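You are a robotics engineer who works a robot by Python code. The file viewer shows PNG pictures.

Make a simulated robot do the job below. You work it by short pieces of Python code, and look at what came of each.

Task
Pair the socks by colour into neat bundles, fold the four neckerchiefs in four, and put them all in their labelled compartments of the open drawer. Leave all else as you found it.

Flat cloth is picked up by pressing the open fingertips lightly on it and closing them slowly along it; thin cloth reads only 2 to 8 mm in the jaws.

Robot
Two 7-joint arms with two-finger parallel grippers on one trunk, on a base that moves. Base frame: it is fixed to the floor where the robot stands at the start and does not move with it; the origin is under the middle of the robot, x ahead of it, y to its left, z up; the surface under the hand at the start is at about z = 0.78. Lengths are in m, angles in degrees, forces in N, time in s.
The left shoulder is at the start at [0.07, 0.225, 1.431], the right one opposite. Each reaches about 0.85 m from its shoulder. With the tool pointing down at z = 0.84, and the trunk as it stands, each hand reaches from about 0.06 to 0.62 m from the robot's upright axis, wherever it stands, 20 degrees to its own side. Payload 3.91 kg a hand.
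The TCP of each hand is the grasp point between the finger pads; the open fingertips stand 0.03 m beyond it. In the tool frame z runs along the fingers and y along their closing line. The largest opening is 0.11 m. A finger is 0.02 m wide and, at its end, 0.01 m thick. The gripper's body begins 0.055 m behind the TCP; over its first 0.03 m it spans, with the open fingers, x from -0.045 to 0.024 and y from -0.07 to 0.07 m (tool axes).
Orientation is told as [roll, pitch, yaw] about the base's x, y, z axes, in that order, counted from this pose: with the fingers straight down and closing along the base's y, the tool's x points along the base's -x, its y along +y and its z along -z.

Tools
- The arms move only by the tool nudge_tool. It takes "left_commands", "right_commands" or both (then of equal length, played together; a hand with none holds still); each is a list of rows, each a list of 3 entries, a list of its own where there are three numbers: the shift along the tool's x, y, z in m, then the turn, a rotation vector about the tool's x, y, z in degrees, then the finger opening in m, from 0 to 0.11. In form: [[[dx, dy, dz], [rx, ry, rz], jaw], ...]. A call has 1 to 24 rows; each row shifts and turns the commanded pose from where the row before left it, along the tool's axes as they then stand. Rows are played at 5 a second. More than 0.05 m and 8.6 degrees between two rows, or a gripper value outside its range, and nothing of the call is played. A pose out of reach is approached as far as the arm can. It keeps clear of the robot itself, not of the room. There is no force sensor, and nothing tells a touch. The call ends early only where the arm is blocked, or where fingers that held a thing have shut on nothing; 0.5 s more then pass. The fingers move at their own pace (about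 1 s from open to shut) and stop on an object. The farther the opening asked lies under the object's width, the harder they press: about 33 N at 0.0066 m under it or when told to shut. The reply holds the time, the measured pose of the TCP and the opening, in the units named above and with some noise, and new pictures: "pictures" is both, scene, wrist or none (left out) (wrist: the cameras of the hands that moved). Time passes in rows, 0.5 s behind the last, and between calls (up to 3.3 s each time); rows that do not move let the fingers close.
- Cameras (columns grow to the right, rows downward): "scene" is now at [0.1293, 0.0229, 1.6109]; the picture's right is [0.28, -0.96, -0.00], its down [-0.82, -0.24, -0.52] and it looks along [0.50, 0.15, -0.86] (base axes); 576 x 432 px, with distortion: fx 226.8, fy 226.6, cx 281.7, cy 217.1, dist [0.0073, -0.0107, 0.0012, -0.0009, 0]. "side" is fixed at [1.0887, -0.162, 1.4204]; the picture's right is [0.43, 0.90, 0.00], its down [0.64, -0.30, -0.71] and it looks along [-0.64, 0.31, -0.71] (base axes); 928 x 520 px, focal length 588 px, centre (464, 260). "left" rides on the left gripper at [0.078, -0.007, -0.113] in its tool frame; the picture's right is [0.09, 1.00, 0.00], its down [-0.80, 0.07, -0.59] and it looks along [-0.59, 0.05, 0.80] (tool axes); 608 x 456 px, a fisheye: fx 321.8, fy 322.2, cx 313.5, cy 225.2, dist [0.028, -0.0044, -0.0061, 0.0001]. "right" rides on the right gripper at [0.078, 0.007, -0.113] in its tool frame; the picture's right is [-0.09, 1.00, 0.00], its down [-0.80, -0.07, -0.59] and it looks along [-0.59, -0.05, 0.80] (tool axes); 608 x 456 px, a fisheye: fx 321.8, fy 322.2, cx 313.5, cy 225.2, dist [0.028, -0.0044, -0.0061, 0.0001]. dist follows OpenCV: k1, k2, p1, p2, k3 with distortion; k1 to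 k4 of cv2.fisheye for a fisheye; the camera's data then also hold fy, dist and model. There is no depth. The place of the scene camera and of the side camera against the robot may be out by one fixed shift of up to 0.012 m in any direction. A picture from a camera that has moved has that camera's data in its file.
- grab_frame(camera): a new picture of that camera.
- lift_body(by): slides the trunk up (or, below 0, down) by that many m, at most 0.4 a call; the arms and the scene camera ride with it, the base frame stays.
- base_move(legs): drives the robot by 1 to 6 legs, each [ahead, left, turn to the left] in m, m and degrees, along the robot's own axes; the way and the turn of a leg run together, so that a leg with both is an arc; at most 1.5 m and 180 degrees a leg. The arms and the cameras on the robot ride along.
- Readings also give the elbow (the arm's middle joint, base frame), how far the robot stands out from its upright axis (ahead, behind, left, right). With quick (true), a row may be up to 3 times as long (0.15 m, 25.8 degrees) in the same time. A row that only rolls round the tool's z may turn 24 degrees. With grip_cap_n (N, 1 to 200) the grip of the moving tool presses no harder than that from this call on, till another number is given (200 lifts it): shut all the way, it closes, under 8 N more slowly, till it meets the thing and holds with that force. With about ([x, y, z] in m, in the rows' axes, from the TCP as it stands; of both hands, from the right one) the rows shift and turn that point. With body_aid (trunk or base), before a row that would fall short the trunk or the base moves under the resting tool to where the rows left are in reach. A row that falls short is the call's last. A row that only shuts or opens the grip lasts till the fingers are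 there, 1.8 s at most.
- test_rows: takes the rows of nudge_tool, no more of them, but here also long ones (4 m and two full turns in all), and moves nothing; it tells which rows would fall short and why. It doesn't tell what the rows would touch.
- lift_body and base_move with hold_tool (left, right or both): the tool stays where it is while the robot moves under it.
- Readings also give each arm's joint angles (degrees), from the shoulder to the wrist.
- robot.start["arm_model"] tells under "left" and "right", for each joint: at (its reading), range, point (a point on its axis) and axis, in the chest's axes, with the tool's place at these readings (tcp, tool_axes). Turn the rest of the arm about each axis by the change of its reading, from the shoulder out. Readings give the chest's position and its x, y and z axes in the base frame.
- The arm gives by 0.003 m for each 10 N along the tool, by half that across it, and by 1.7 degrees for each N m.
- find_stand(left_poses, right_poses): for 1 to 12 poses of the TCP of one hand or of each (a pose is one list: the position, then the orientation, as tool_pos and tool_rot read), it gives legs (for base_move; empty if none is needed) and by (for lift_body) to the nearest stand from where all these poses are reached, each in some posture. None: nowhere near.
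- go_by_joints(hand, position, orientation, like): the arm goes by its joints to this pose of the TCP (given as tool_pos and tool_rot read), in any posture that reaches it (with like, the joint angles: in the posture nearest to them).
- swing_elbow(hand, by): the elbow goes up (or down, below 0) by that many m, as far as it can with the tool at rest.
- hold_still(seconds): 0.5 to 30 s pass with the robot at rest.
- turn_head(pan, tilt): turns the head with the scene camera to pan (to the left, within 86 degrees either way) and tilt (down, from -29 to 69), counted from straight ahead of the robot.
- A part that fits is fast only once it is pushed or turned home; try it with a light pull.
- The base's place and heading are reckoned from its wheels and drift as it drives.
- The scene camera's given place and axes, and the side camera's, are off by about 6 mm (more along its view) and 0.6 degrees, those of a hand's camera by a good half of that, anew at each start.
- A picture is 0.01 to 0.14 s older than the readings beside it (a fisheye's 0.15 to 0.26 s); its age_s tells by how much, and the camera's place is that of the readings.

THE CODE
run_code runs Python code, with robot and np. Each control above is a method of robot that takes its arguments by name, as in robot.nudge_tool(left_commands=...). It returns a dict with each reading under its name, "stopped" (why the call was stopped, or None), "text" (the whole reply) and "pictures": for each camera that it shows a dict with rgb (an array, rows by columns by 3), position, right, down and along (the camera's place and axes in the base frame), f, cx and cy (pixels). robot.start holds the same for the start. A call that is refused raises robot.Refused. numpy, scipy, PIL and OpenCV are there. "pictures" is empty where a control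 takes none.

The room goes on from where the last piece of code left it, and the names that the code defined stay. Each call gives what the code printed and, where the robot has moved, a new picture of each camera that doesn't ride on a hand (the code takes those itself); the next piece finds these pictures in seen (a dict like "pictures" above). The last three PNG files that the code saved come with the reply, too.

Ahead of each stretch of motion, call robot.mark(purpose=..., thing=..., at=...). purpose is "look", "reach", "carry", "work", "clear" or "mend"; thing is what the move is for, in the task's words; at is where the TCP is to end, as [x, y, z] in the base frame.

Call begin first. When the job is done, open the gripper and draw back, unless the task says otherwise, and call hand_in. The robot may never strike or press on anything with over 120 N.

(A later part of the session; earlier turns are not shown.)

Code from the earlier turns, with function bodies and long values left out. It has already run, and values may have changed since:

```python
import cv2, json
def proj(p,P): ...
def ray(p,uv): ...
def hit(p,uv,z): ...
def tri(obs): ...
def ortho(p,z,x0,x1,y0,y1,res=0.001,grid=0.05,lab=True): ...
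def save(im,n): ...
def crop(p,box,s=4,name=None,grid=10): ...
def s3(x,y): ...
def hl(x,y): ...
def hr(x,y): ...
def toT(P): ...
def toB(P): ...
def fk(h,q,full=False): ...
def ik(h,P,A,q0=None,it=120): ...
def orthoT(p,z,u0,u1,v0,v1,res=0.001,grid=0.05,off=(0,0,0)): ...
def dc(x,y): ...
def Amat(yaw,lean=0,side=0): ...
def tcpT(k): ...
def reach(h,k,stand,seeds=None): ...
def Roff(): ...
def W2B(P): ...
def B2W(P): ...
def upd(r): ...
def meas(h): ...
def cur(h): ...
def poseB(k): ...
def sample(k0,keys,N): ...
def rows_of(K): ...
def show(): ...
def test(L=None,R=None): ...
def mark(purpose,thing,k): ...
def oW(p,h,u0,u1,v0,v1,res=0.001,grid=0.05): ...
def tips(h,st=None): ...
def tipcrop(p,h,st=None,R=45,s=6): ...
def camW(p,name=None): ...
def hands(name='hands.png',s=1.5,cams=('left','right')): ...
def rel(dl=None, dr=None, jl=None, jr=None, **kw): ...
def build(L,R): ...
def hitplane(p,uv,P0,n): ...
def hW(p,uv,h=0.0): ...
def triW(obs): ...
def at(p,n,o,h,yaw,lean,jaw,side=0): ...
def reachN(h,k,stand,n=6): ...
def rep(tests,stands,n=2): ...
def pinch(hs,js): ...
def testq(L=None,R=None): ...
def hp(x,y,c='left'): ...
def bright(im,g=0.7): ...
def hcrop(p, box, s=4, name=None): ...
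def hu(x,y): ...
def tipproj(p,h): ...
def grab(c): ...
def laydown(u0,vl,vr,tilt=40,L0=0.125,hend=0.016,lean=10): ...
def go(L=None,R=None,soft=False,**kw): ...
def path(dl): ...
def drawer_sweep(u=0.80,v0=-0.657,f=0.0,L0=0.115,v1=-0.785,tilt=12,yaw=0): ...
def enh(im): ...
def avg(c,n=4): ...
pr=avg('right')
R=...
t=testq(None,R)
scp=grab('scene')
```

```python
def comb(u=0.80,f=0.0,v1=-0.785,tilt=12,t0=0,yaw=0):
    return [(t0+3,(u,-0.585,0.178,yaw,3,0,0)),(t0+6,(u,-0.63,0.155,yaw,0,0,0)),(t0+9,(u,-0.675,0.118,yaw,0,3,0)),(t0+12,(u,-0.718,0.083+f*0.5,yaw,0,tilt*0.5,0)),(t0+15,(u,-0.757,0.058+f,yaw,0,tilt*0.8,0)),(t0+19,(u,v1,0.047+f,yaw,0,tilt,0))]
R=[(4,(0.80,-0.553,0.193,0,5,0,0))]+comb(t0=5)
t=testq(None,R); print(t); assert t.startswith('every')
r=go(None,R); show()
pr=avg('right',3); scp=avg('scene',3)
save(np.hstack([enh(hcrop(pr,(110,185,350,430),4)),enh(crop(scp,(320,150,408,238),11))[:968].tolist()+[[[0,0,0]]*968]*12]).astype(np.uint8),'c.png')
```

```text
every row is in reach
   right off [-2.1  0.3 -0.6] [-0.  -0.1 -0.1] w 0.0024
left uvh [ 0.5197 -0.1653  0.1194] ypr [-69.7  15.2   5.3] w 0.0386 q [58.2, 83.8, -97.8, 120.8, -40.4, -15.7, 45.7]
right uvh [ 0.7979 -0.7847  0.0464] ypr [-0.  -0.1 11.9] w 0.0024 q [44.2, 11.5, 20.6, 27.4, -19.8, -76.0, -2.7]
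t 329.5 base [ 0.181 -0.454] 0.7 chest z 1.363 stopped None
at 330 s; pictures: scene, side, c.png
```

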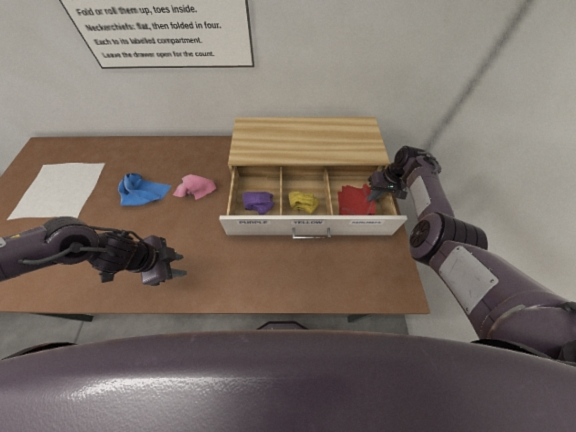

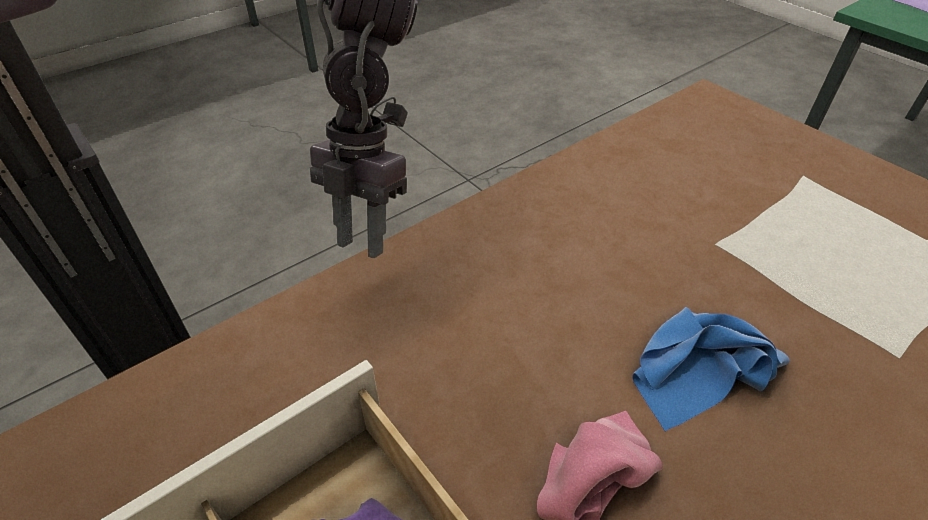

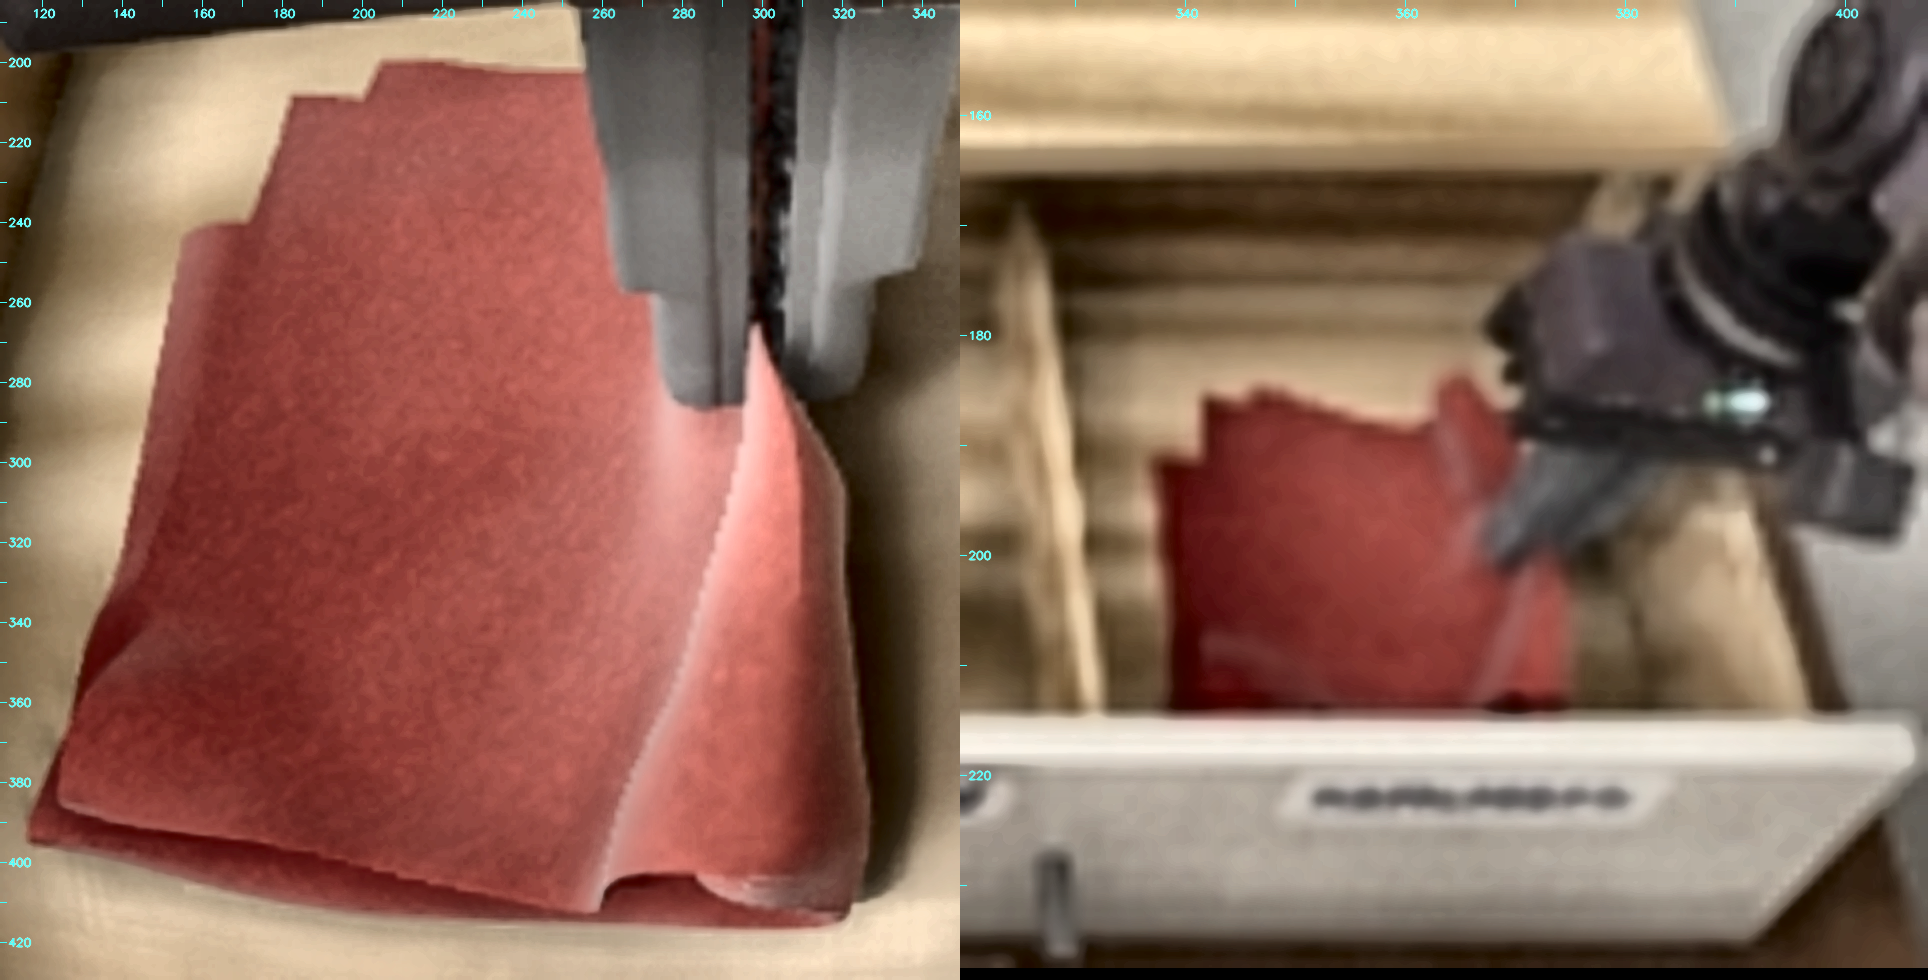

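```python
print(hW(pr,[hu(205,200),hu(182,208),hu(155,240),hu(117,394),hu(126,384)],0.025))
R=[(2,(0.80,-0.788,0.042,0,0,10,0)),(3,(0.80,-0.789,0.042,0,0,10,0.016)),(7,(0.80,-0.803,0.047,0,0,8,0.016)),(10,(0.80,-0.805,0.075,0,0,5,0.016)),(17,(0.785,-0.75,0.155,0,0,0,0.06))]
t=testq(None,R); print(t); assert t.startswith('every')
mark('clear','red neckerchief',R[-1][1])
r=go(None,R); show()
pr=avg('right',3)
save(np.hstack([enh(hcrop(pr,(180,190,420,435),4)),enh(oW(pr,0.026,0.69,0.935,-0.85,-0.61,0.00025,0.02))[:980]]),'c.png')
```

```text
[[ 0.8838 -0.7151]
 [ 0.8812 -0.6956]
 [ 0.8556 -0.6758]
 [ 0.7439 -0.661 ]
 [ 0.7505 -0.6677]]
every row is in reach
   right off [ 2.2 -9.2 -8.1] [-0.1 -0.2  0.8] w 0.0595
STOPPED stopped in row 17 (right hand): the arm was blocked (arm near the robot's body); the commanded pose is now the measured one
["stopped in row 17 (right hand): the arm was blocked (arm near the robot's body); the commanded pose is now the measured one"]
Traceback (most recent call last):
  File "code81", line 6, in <module>
    r=go(None,R); show()
  File "code74", line 5, in go
    if r['stopped'] and not soft: raise RuntimeError('stopped: '+str(r['stopped']))
                                  ^^^^^^^^^^^^^^^^^^^^^^^^^^^^^^^^^^^^^^^^^^^^^^^^^
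RuntimeError: stopped: stopped in row 17 (right hand): the arm was blocked (arm near the robot's body); the commanded pose is now the measured one
at 334 s; pictures: scene, side
```

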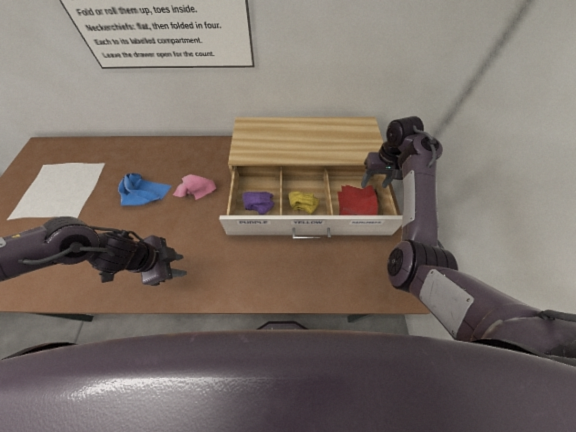

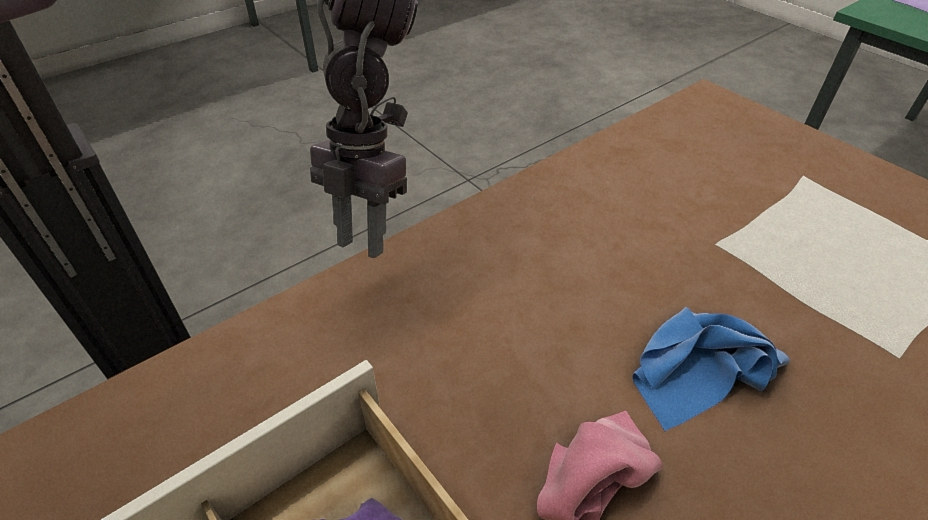

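```python
show()
pr=avg('right',3)
save(np.hstack([enh(hcrop(pr,(160,190,400,435),4)),enh(oW(pr,0.026,0.69,0.935,-0.85,-0.61,0.00025,0.02))[:980]]),'c.png')
```

```text
left uvh [ 0.5197 -0.1654  0.1194] ypr [-69.7  15.2   5.2] w 0.0386 q [58.2, 83.8, -97.8, 120.8, -40.4, -15.7, 45.7]
right uvh [ 0.7872 -0.7592  0.1469] ypr [-0.1 -0.2  0.8] w 0.0595 q [34.4, 5.1, 15.8, 61.7, -32.5, -97.5, 17.1]
t 333.6 base [ 0.181 -0.454] 0.7 chest z 1.3632 stopped stopped in row 17 (right hand): the arm was blocked (arm near the robot's body); the commanded pose is now the measured one
at 334 s; pictures: c.png
```

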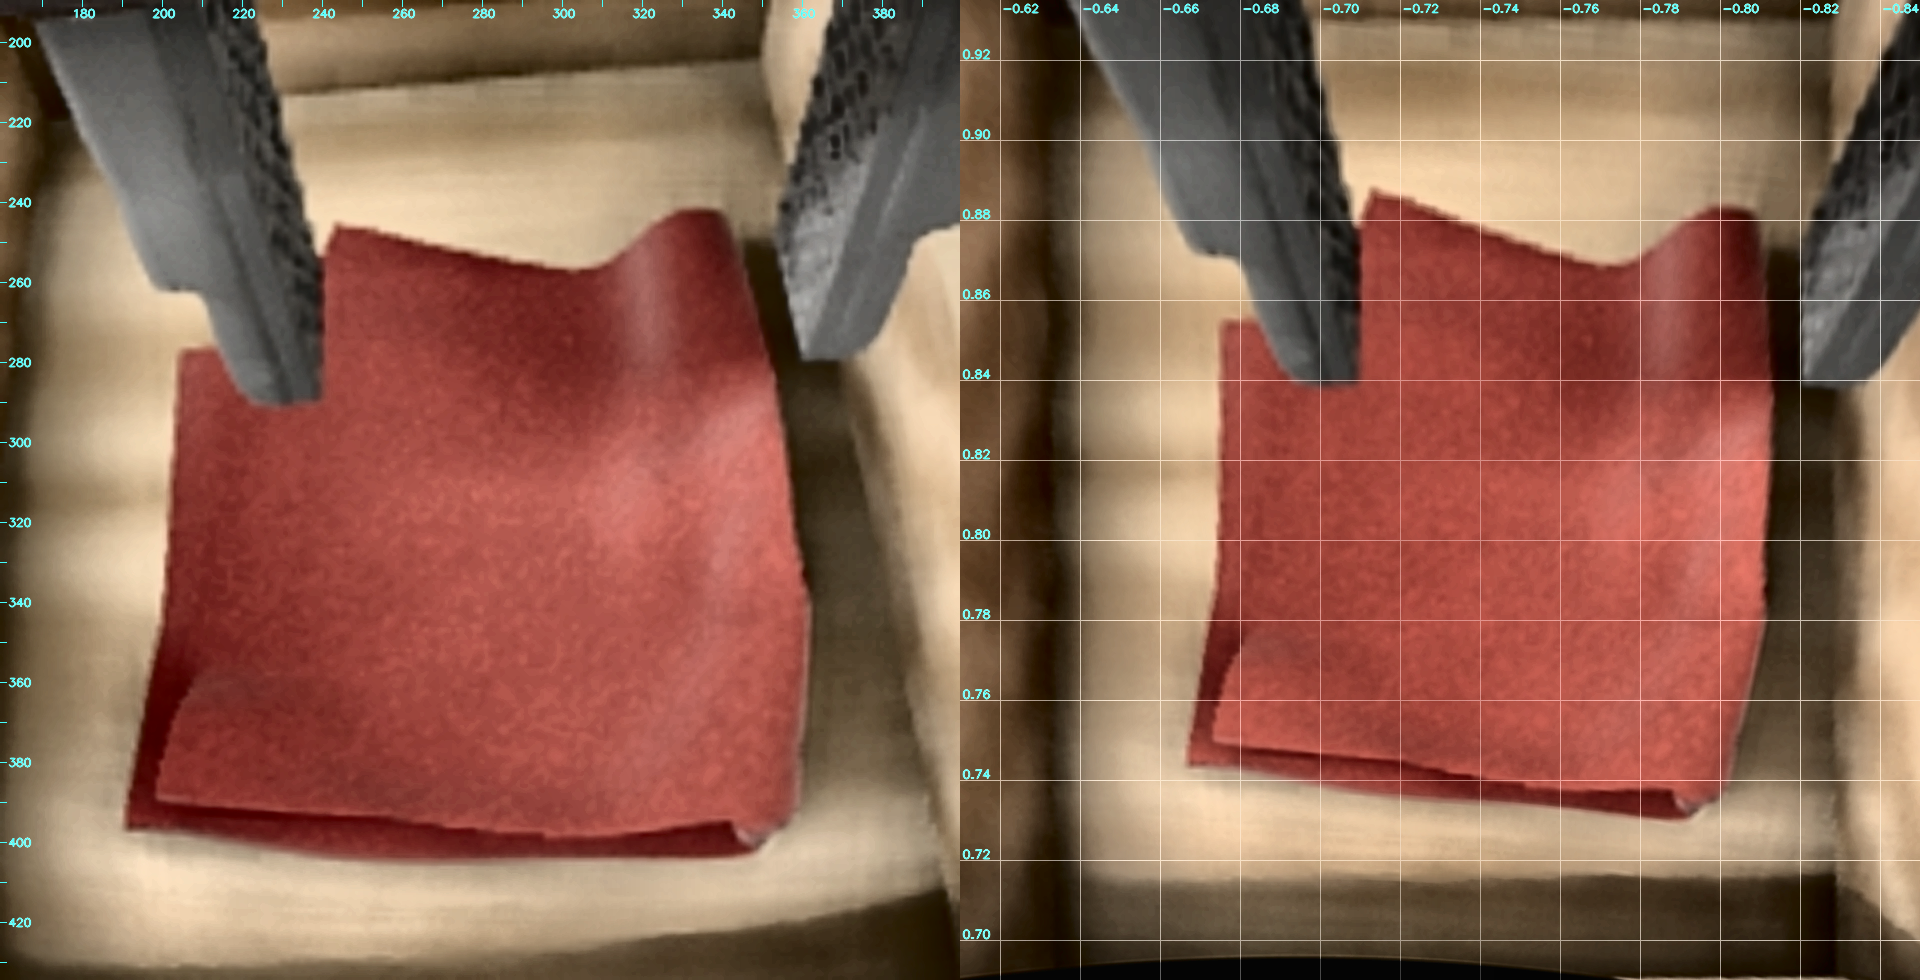

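```python
R=[(6,(0.805,-0.705,0.07,0,10,0,0.028)),(12,(0.808,-0.697,0.0225,0,12,0,0.028))]
t=testq(None,R); print(t); assert t.startswith('every')
mark('mend','red neckerchief',R[-1][1])
r=go(None,R); show()
pr=grab('right'); save(enh(hcrop(pr,(150,170,450,435),4)),'c.png')
```

```text
every row is in reach
   right off [ 0.1 -0.5  1.9] [-0.1  0.2  0.2] w 0.0281
left uvh [ 0.5195 -0.165   0.1194] ypr [-69.8  15.3   5.3] w 0.0386 q [58.2, 83.8, -97.8, 120.8, -40.4, -15.7, 45.7]
right uvh [ 0.8081 -0.6975  0.0244] ypr [-0.1 12.2  0.2] w 0.0281 q [28.8, 7.6, -4.1, 50.3, -20.5, -65.0, 21.2]
t 336.2 base [ 0.181 -0.454] 0.7 chest z 1.3632 stopped None
at 336 s; pictures: scene, side, c.png
```

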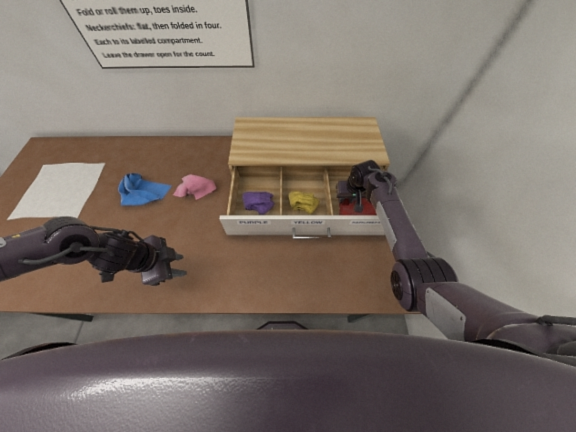

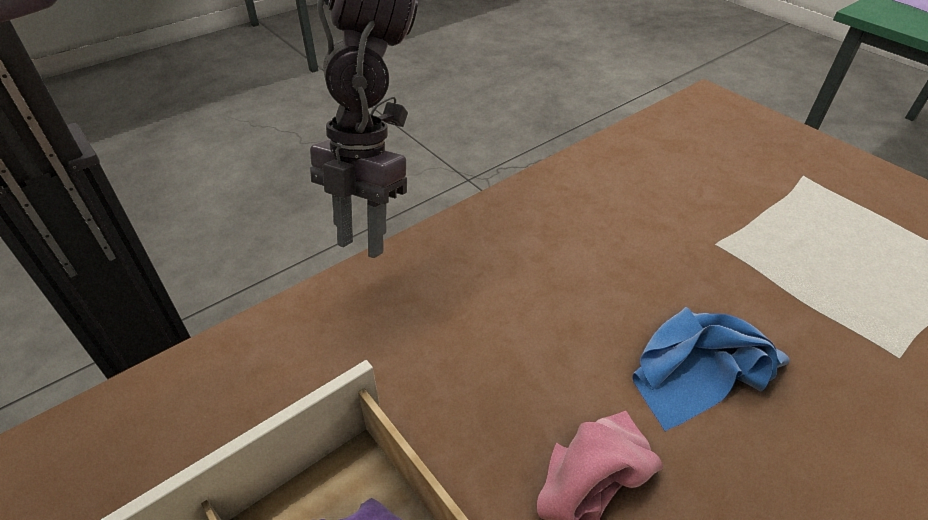

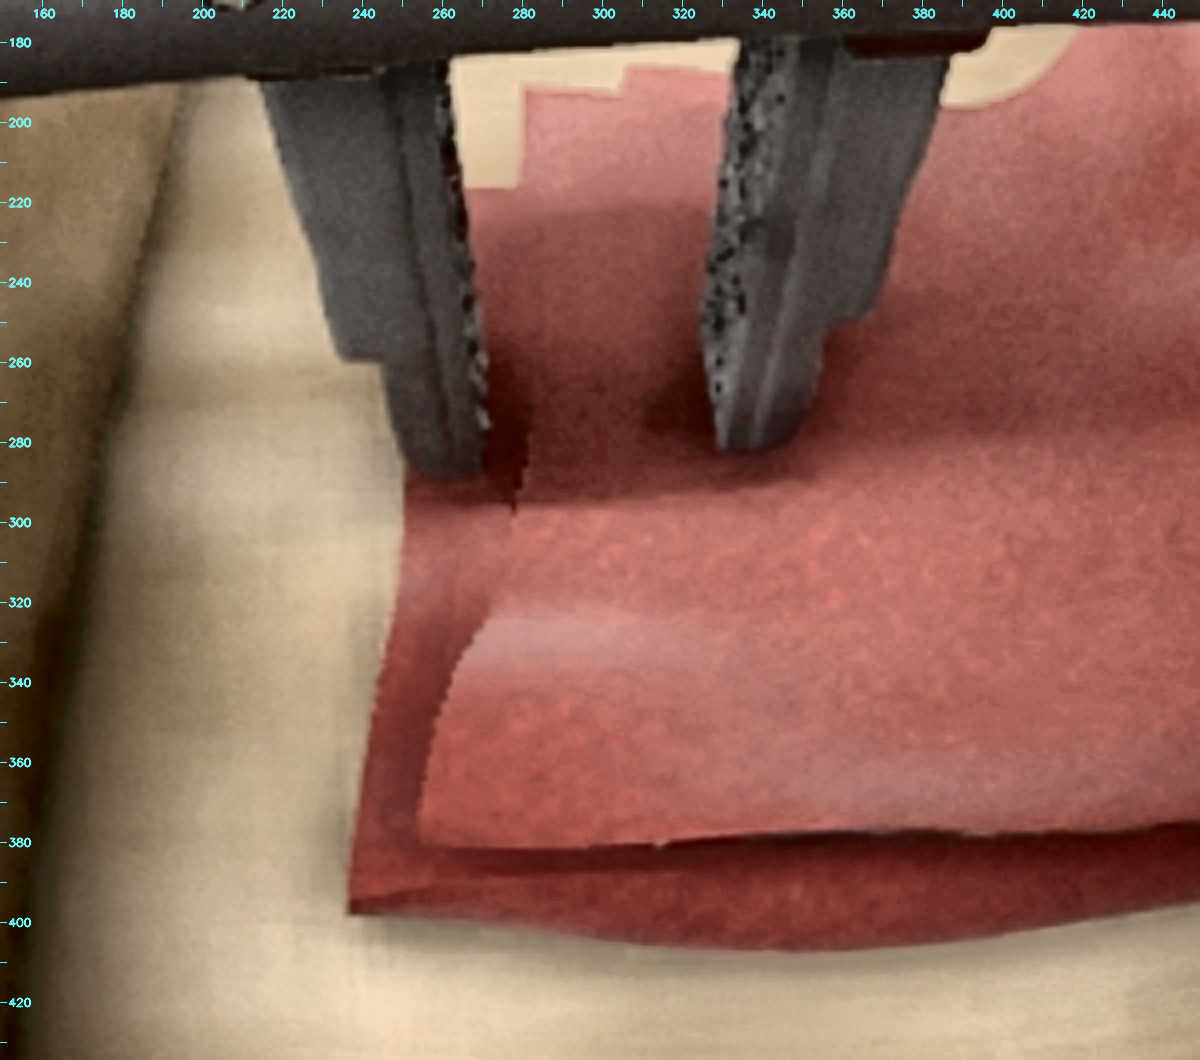

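```python
import inspect
show()
```

```text
left uvh [ 0.5195 -0.165   0.1194] ypr [-69.8  15.3   5.3] w 0.0386 q [58.2, 83.8, -97.8, 120.8, -40.4, -15.7, 45.7]
right uvh [ 0.8081 -0.6975  0.0244] ypr [-0.1 12.2  0.2] w 0.0281 q [28.8, 7.6, -4.1, 50.3, -20.5, -65.0, 21.2]
t 336.2 base [ 0.181 -0.454] 0.7 chest z 1.3632 stopped None
at 336 s; pictures: none, as the robot has not moved
```

```python
P=hands('hands.png',1.5,('right',))
s=avg('side',4); save(crop(s['rgb'],0,0,928,520,1) if False else s['rgb'],'side.png')
c=avg('scene',4); save(cv2.resize(c['rgb'],None,fx=2,fy=2,interpolation=cv2.INTER_CUBIC),'scene.png')
```

```text
at 336 s; pictures: hands.png, side.png, scene.png
```

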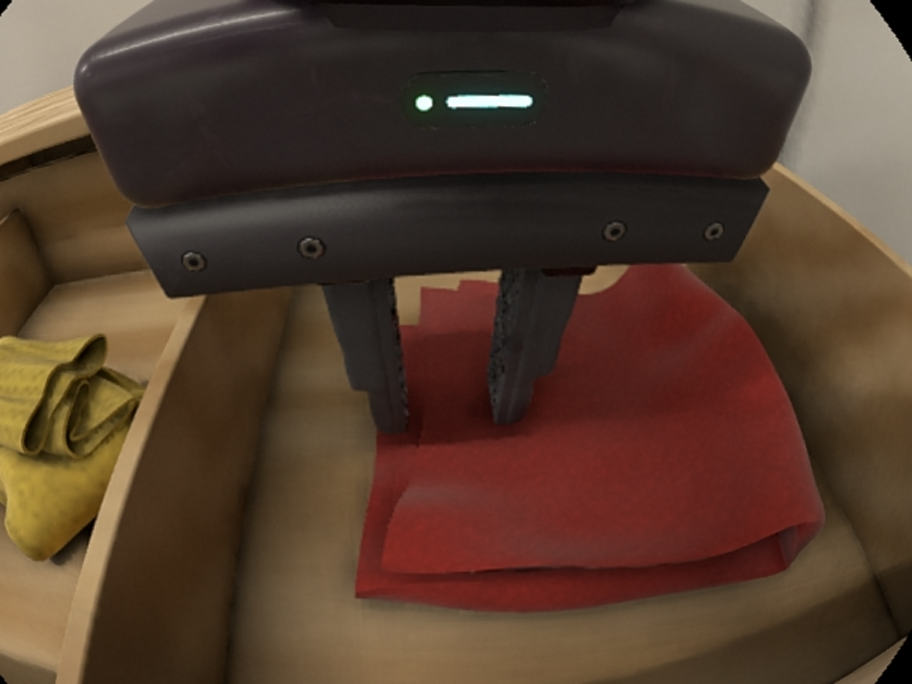

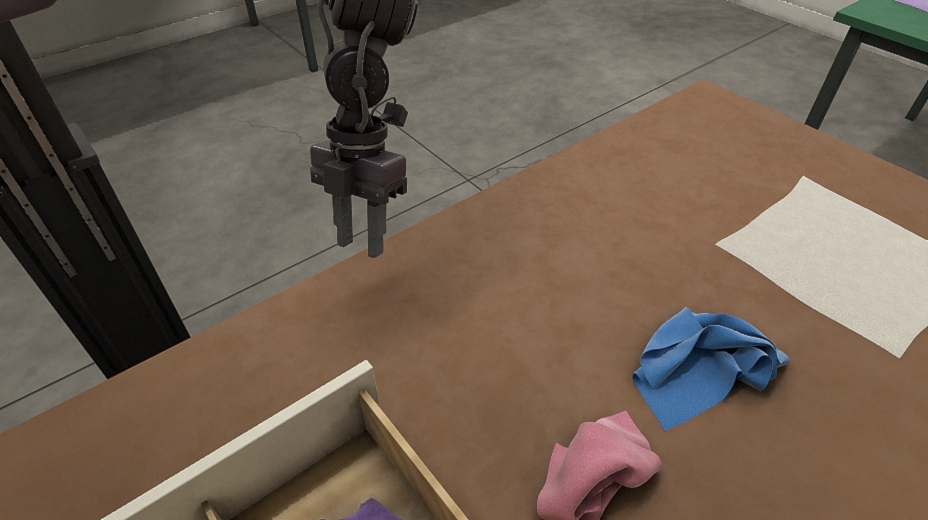

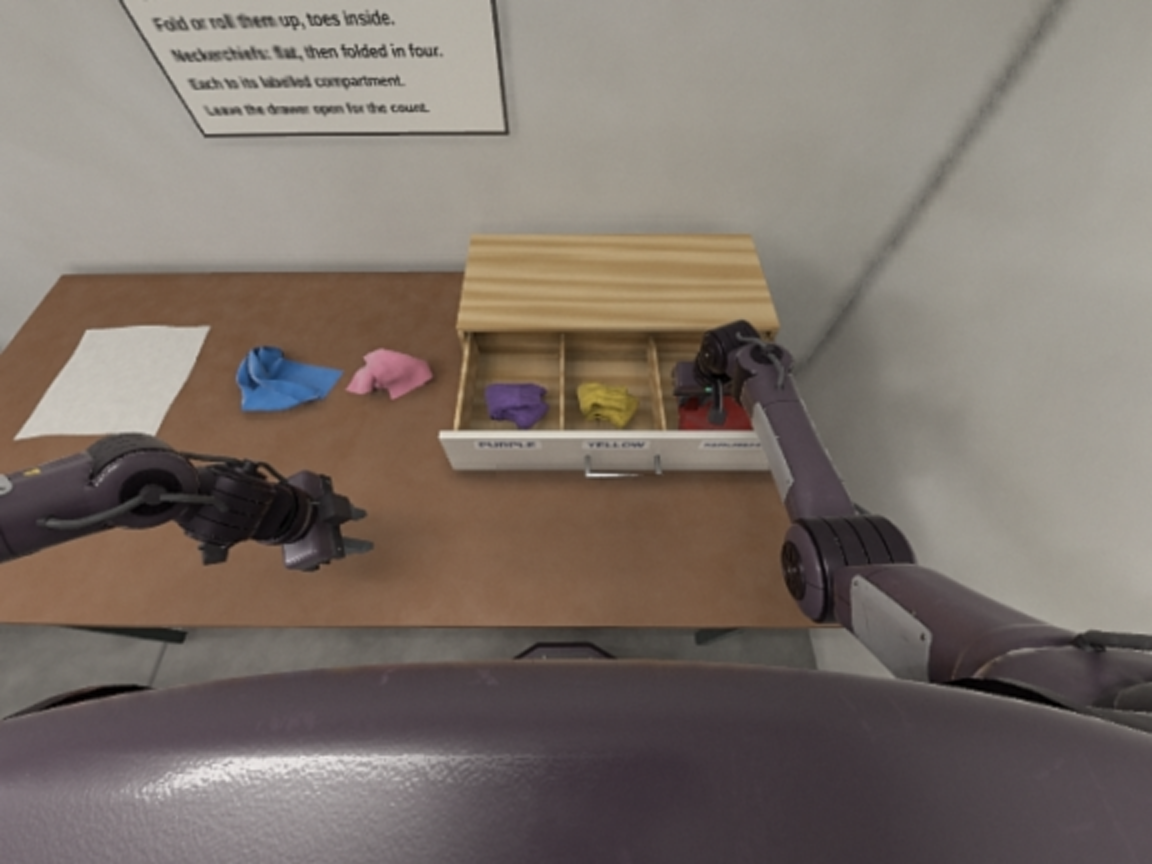

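```python
mark('mend','red neckerchief',(0.808,-0.71,0.07,0,12,0,0))
pinch('r',[0.018,0.012,0])
show()
P=hands('hands.png',1.5,('right',))
```

```text
pinch 0.0386 0.0029 2.3
left uvh [ 0.5195 -0.1651  0.1194] ypr [-69.8  15.3   5.3] w 0.0386 q [58.3, 83.7, -97.8, 120.7, -40.5, -15.7, 45.7]
right uvh [ 0.8085 -0.697   0.0244] ypr [ 0.2 12.1 -0.1] w 0.0029 q [29.0, 7.6, -4.4, 50.1, -20.3, -64.9, 21.0]
t 338.5 base [ 0.181 -0.454] 0.7 chest z 1.3632 stopped None
at 339 s; pictures: scene, side, hands.png
```

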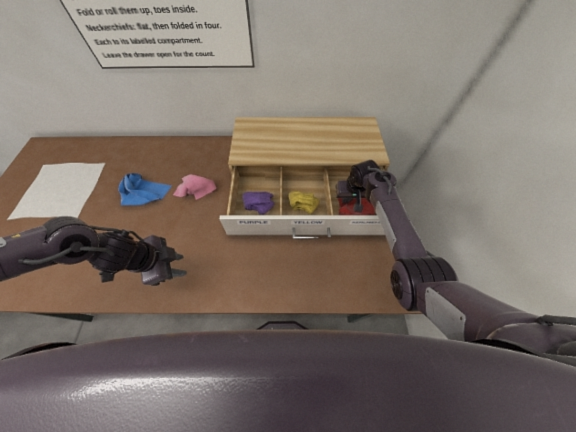

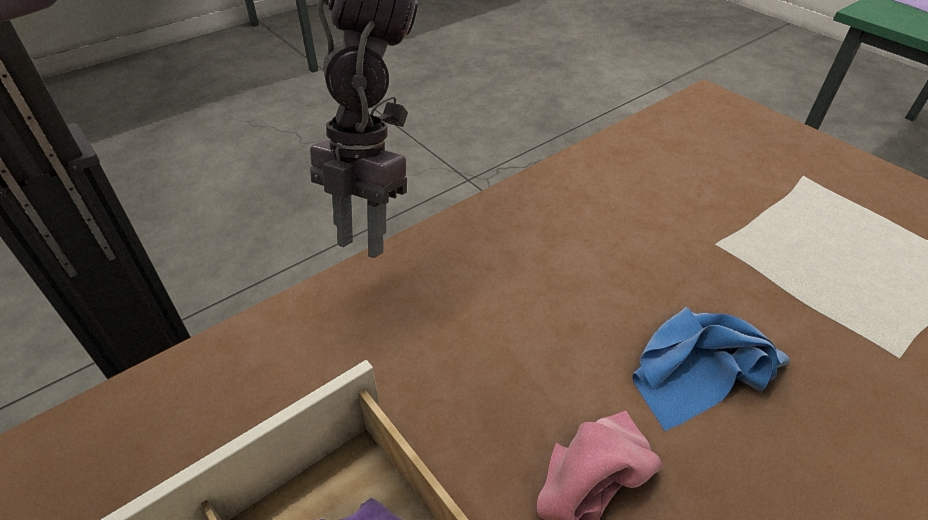

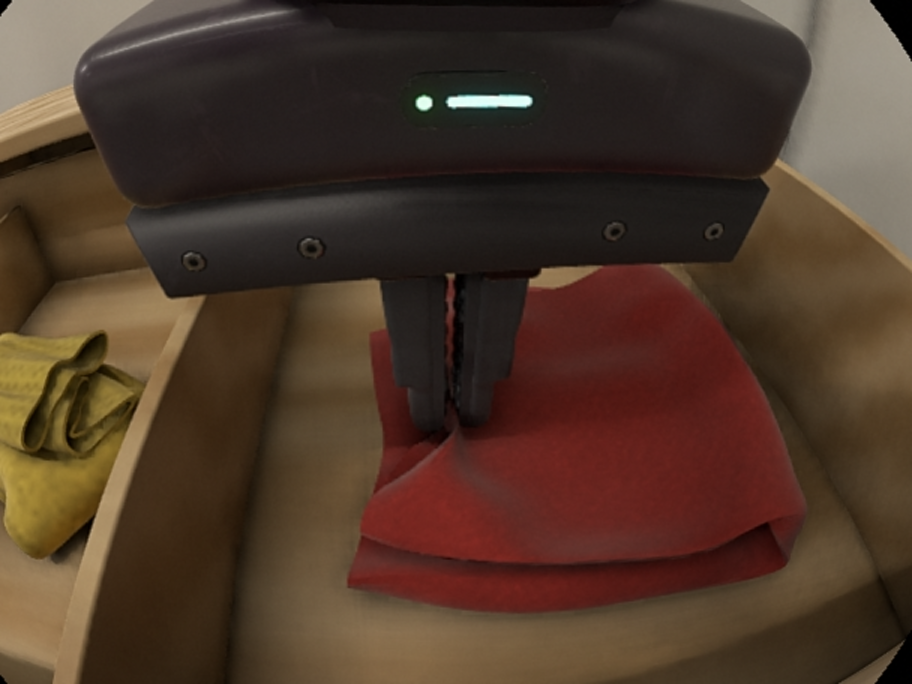

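```python
R=[(2,(0.808,-0.699,0.034,0,12,0,0)),(7,(0.808,-0.708,0.072,0,18,0,0))]
print(testq(None,R))
go(None,R); show()
P=hands('hands.png',1.5,('right',))
```

```text
every row is in reach
   right off [ 0.  -0.1  0.3] [-0.3 -0.1  0.3] w 0.0029
left uvh [ 0.5196 -0.1652  0.1193] ypr [-69.8  15.3   5.2] w 0.0386 q [58.3, 83.7, -97.8, 120.8, -40.5, -15.7, 45.7]
right uvh [ 0.808  -0.7081  0.0723] ypr [-0.3 17.9  0.3] w 0.0029 q [22.1, 8.4, -0.2, 66.3, -23.7, -68.6, 22.8]
t 340.9 base [ 0.181 -0.454] 0.7 chest z 1.3632 stopped None
at 341 s; pictures: scene, side, hands.png
```

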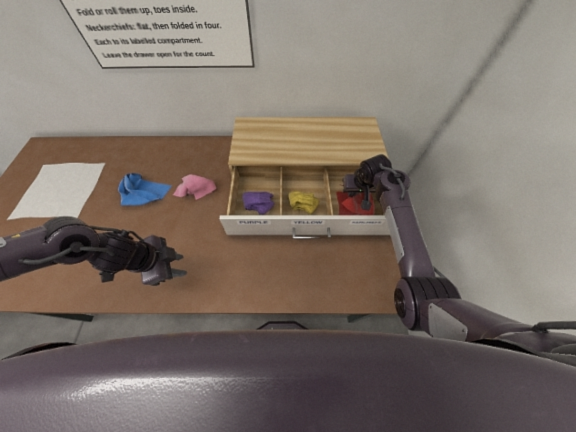

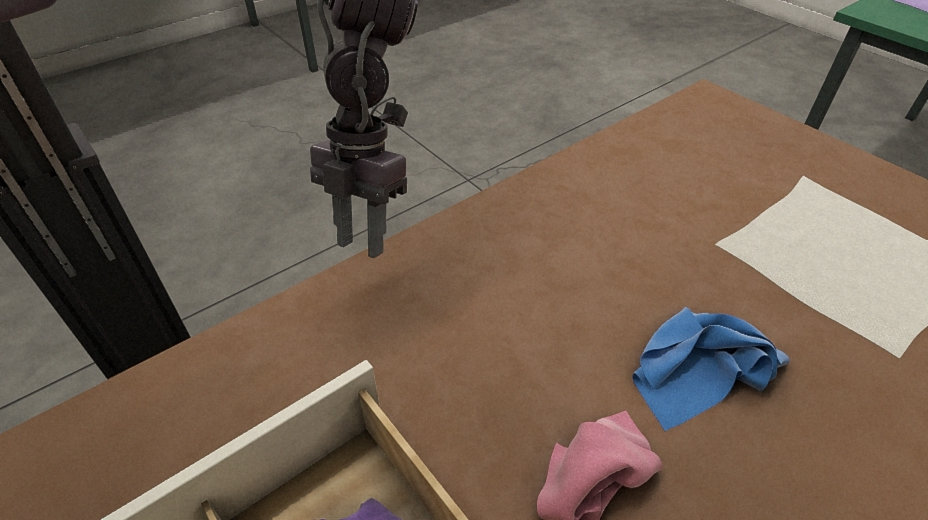

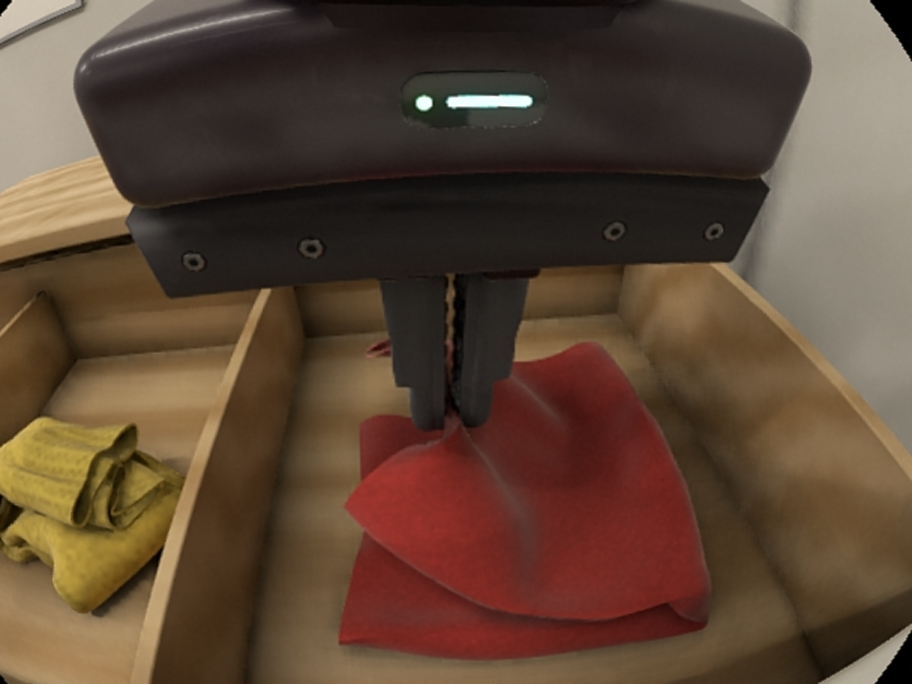

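```python
p=avg('right',4)
hcrop(p,(200,190,490,450),4,'a.png')
c=avg('scene',6); crop(c,(320,160,410,230),10,'b.png')
im=oW(p,0.024,0.70,0.93,-0.85,-0.62,0.0003,0.02); save(bright(im),'c.png')
```

```text
at 341 s; pictures: a.png, b.png, c.png
```

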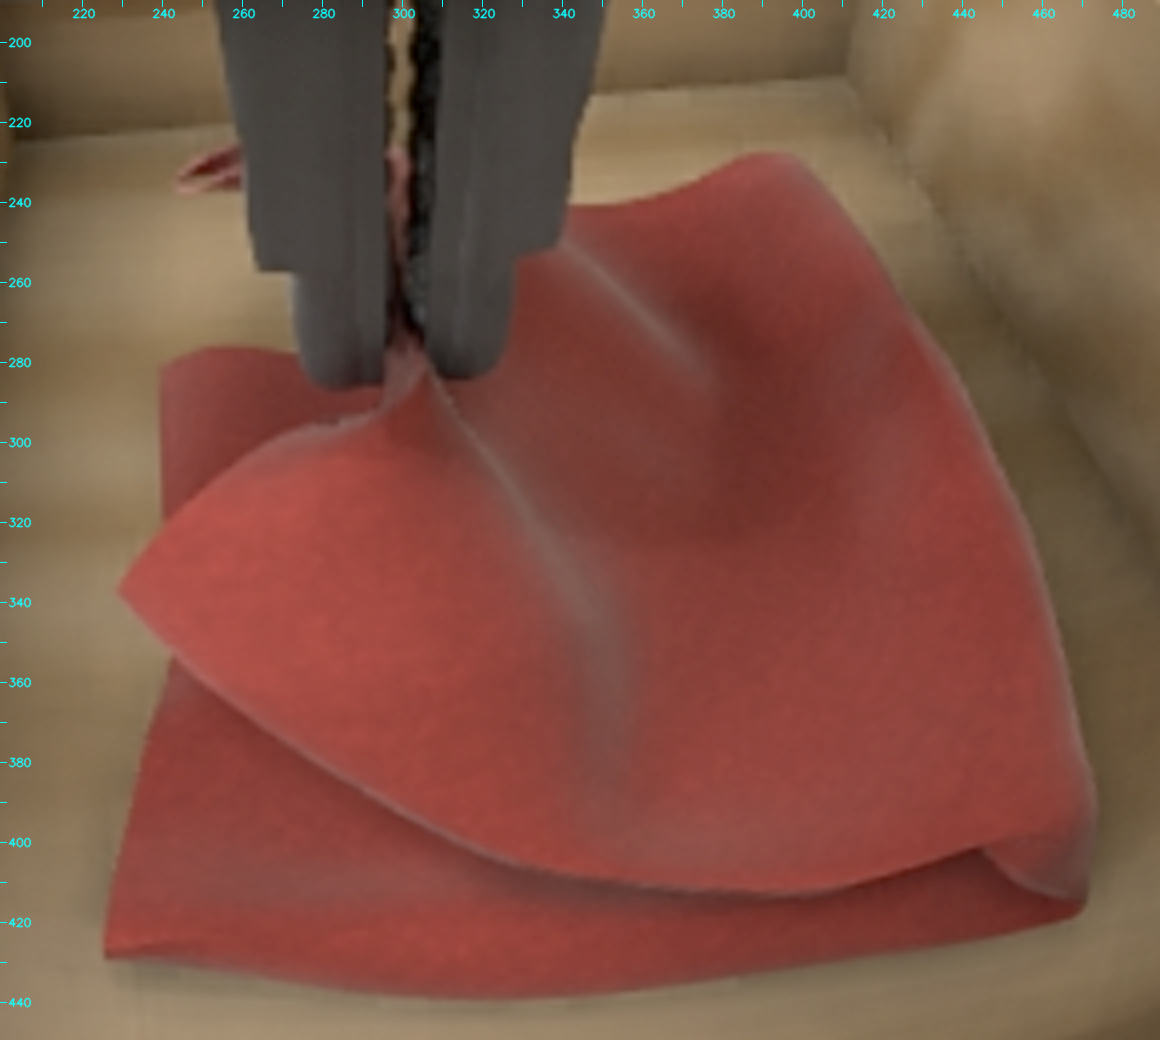

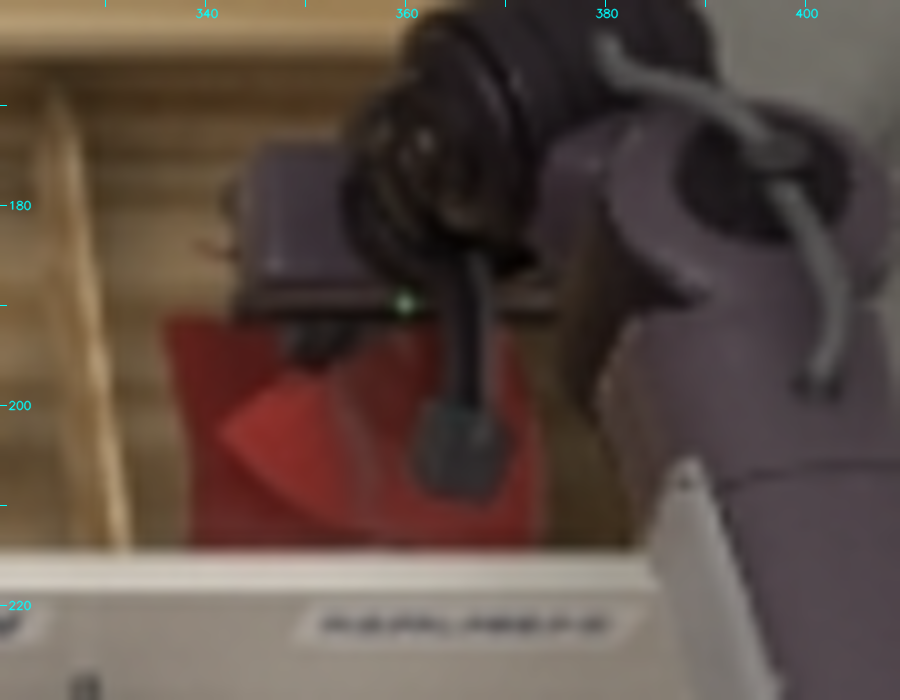

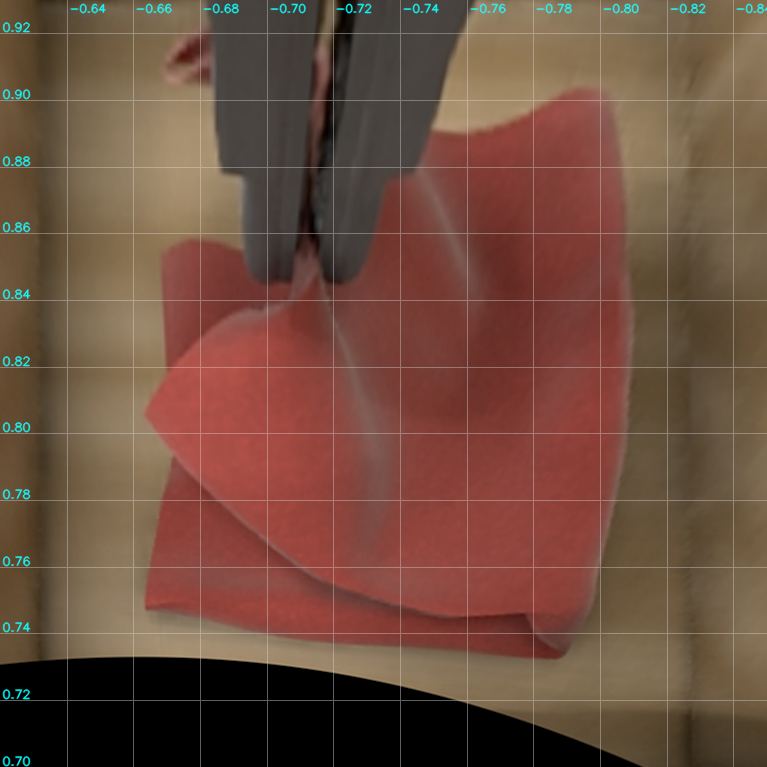

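```python
mark('mend','red neckerchief',(0.808,-0.70,0.045,0,12,0,0))
R=[(4,(0.808,-0.694,0.05,0,14,0,0)),(8,(0.808,-0.687,0.032,0,10,0,0)),(9,(0.808,-0.687,0.032,0,10,0,0)),(12,(0.808,-0.687,0.033,0,10,0,0.022)),(16,(0.81,-0.70,0.05,0,10,0,0.04))]
print(testq(None,R))
go(None,R); show()
p=avg('right',3)
hcrop(p,(180,160,560,450),3,'a.png')
im=oW(p,0.026,0.70,0.93,-0.85,-0.62,0.0003,0.02); save(bright(im),'c.png')
```

```text
every row is in reach
   right off [ 0.6 -0.6 -0.5] [ 0.1  0.2 -0.5] w 0.0403
left uvh [ 0.5197 -0.1649  0.1192] ypr [-69.7  15.2   5.2] w 0.0386 q [58.2, 83.8, -97.8, 120.8, -40.4, -15.7, 45.7]
right uvh [ 0.8106 -0.7006  0.0495] ypr [ 0.1 10.2 -0.5] w 0.0403 q [29.8, 7.2, -2.2, 53.1, -22.1, -71.0, 21.3]
t 345.4 base [ 0.181 -0.454] 0.7 chest z 1.3632 stopped None
at 345 s; pictures: scene, side, a.png, c.png
```

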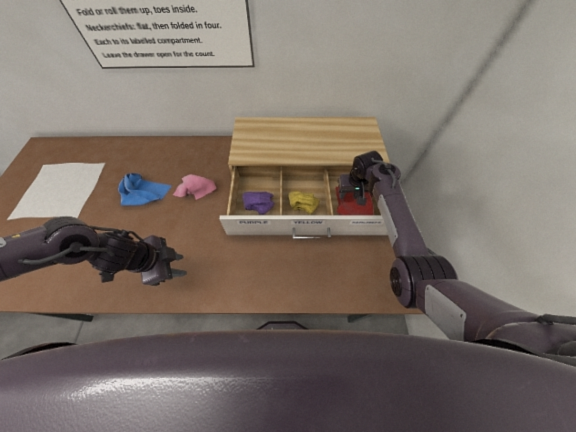

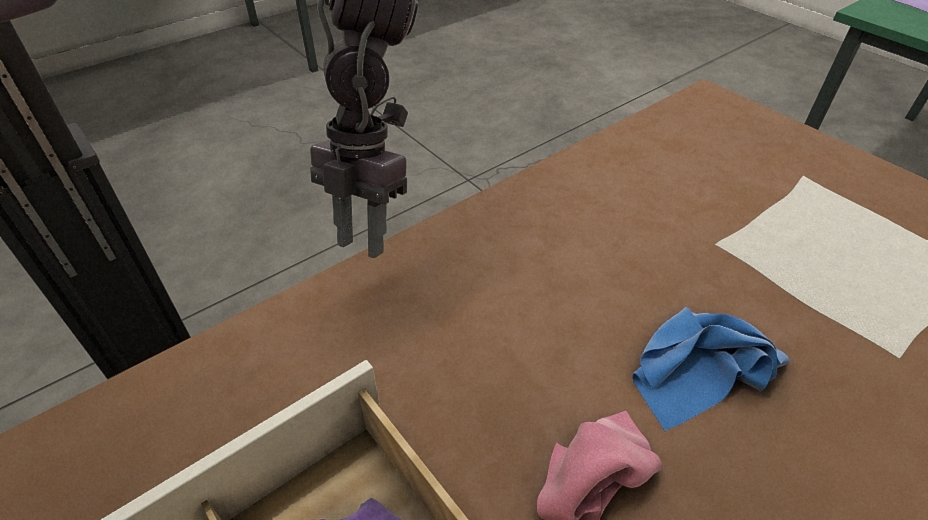

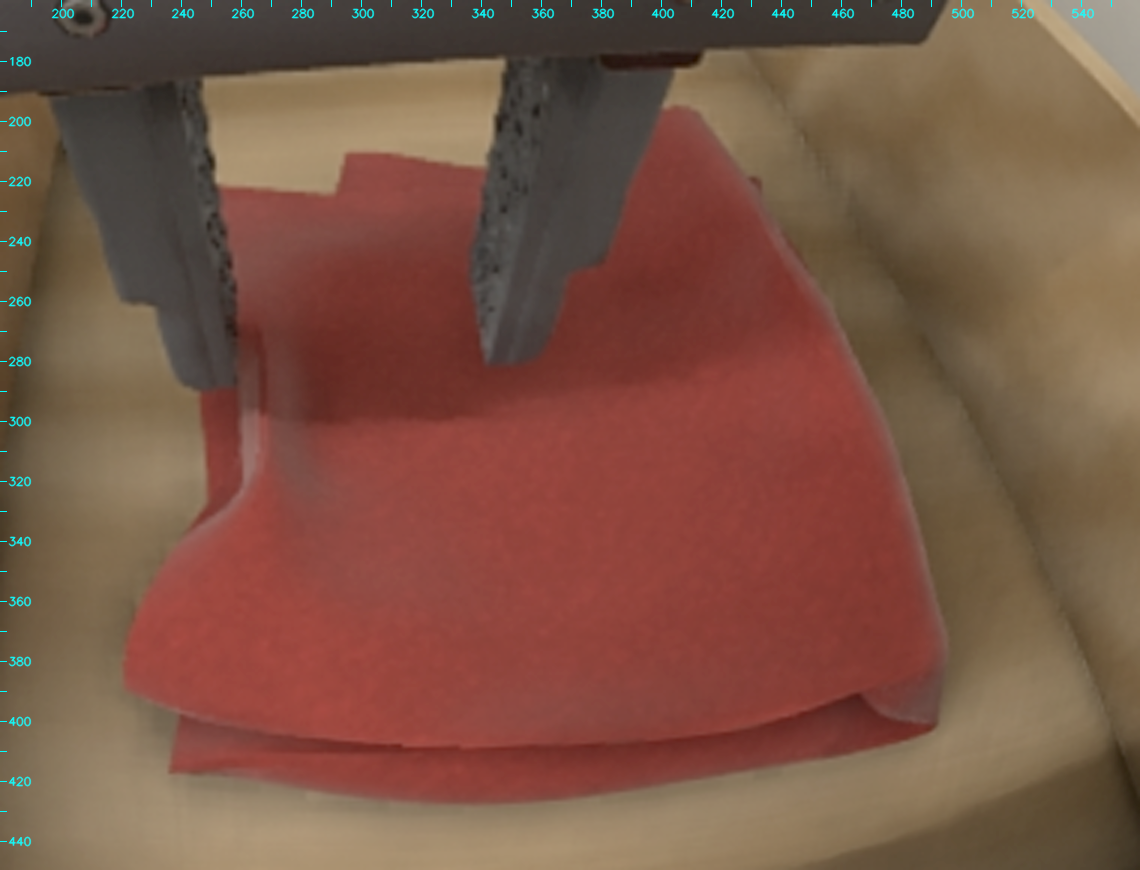

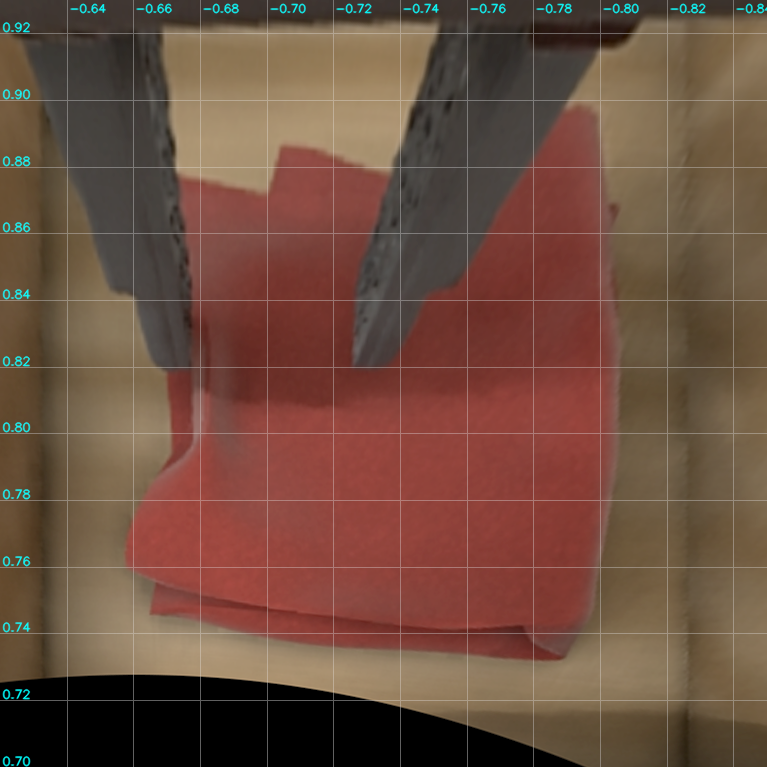

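```python
R=[(5,(0.805,-0.708,0.078,0,8,0,0.044))]
go(None,R); show()
p=avg('right',3)
hcrop(p,(180,160,560,450),3,'a.png')
im=oW(p,0.026,0.70,0.93,-0.85,-0.62,0.0003,0.02); save(bright(im),'c.png')
```

```text
right off [-0.  -0.6  0.4] [-0.   0.3  0.3] w 0.0433
left uvh [ 0.5196 -0.1651  0.1193] ypr [-69.7  15.3   5.2] w 0.0386 q [58.2, 83.8, -97.8, 120.8, -40.4, -15.7, 45.7]
right uvh [ 0.805  -0.7086  0.0784] ypr [-0.   8.3  0.3] w 0.0433 q [29.4, 6.3, 2.9, 58.1, -25.9, -78.3, 21.1]
t 346.7 base [ 0.181 -0.454] 0.7 chest z 1.3632 stopped None
at 347 s; pictures: scene, side, a.png, c.png
```

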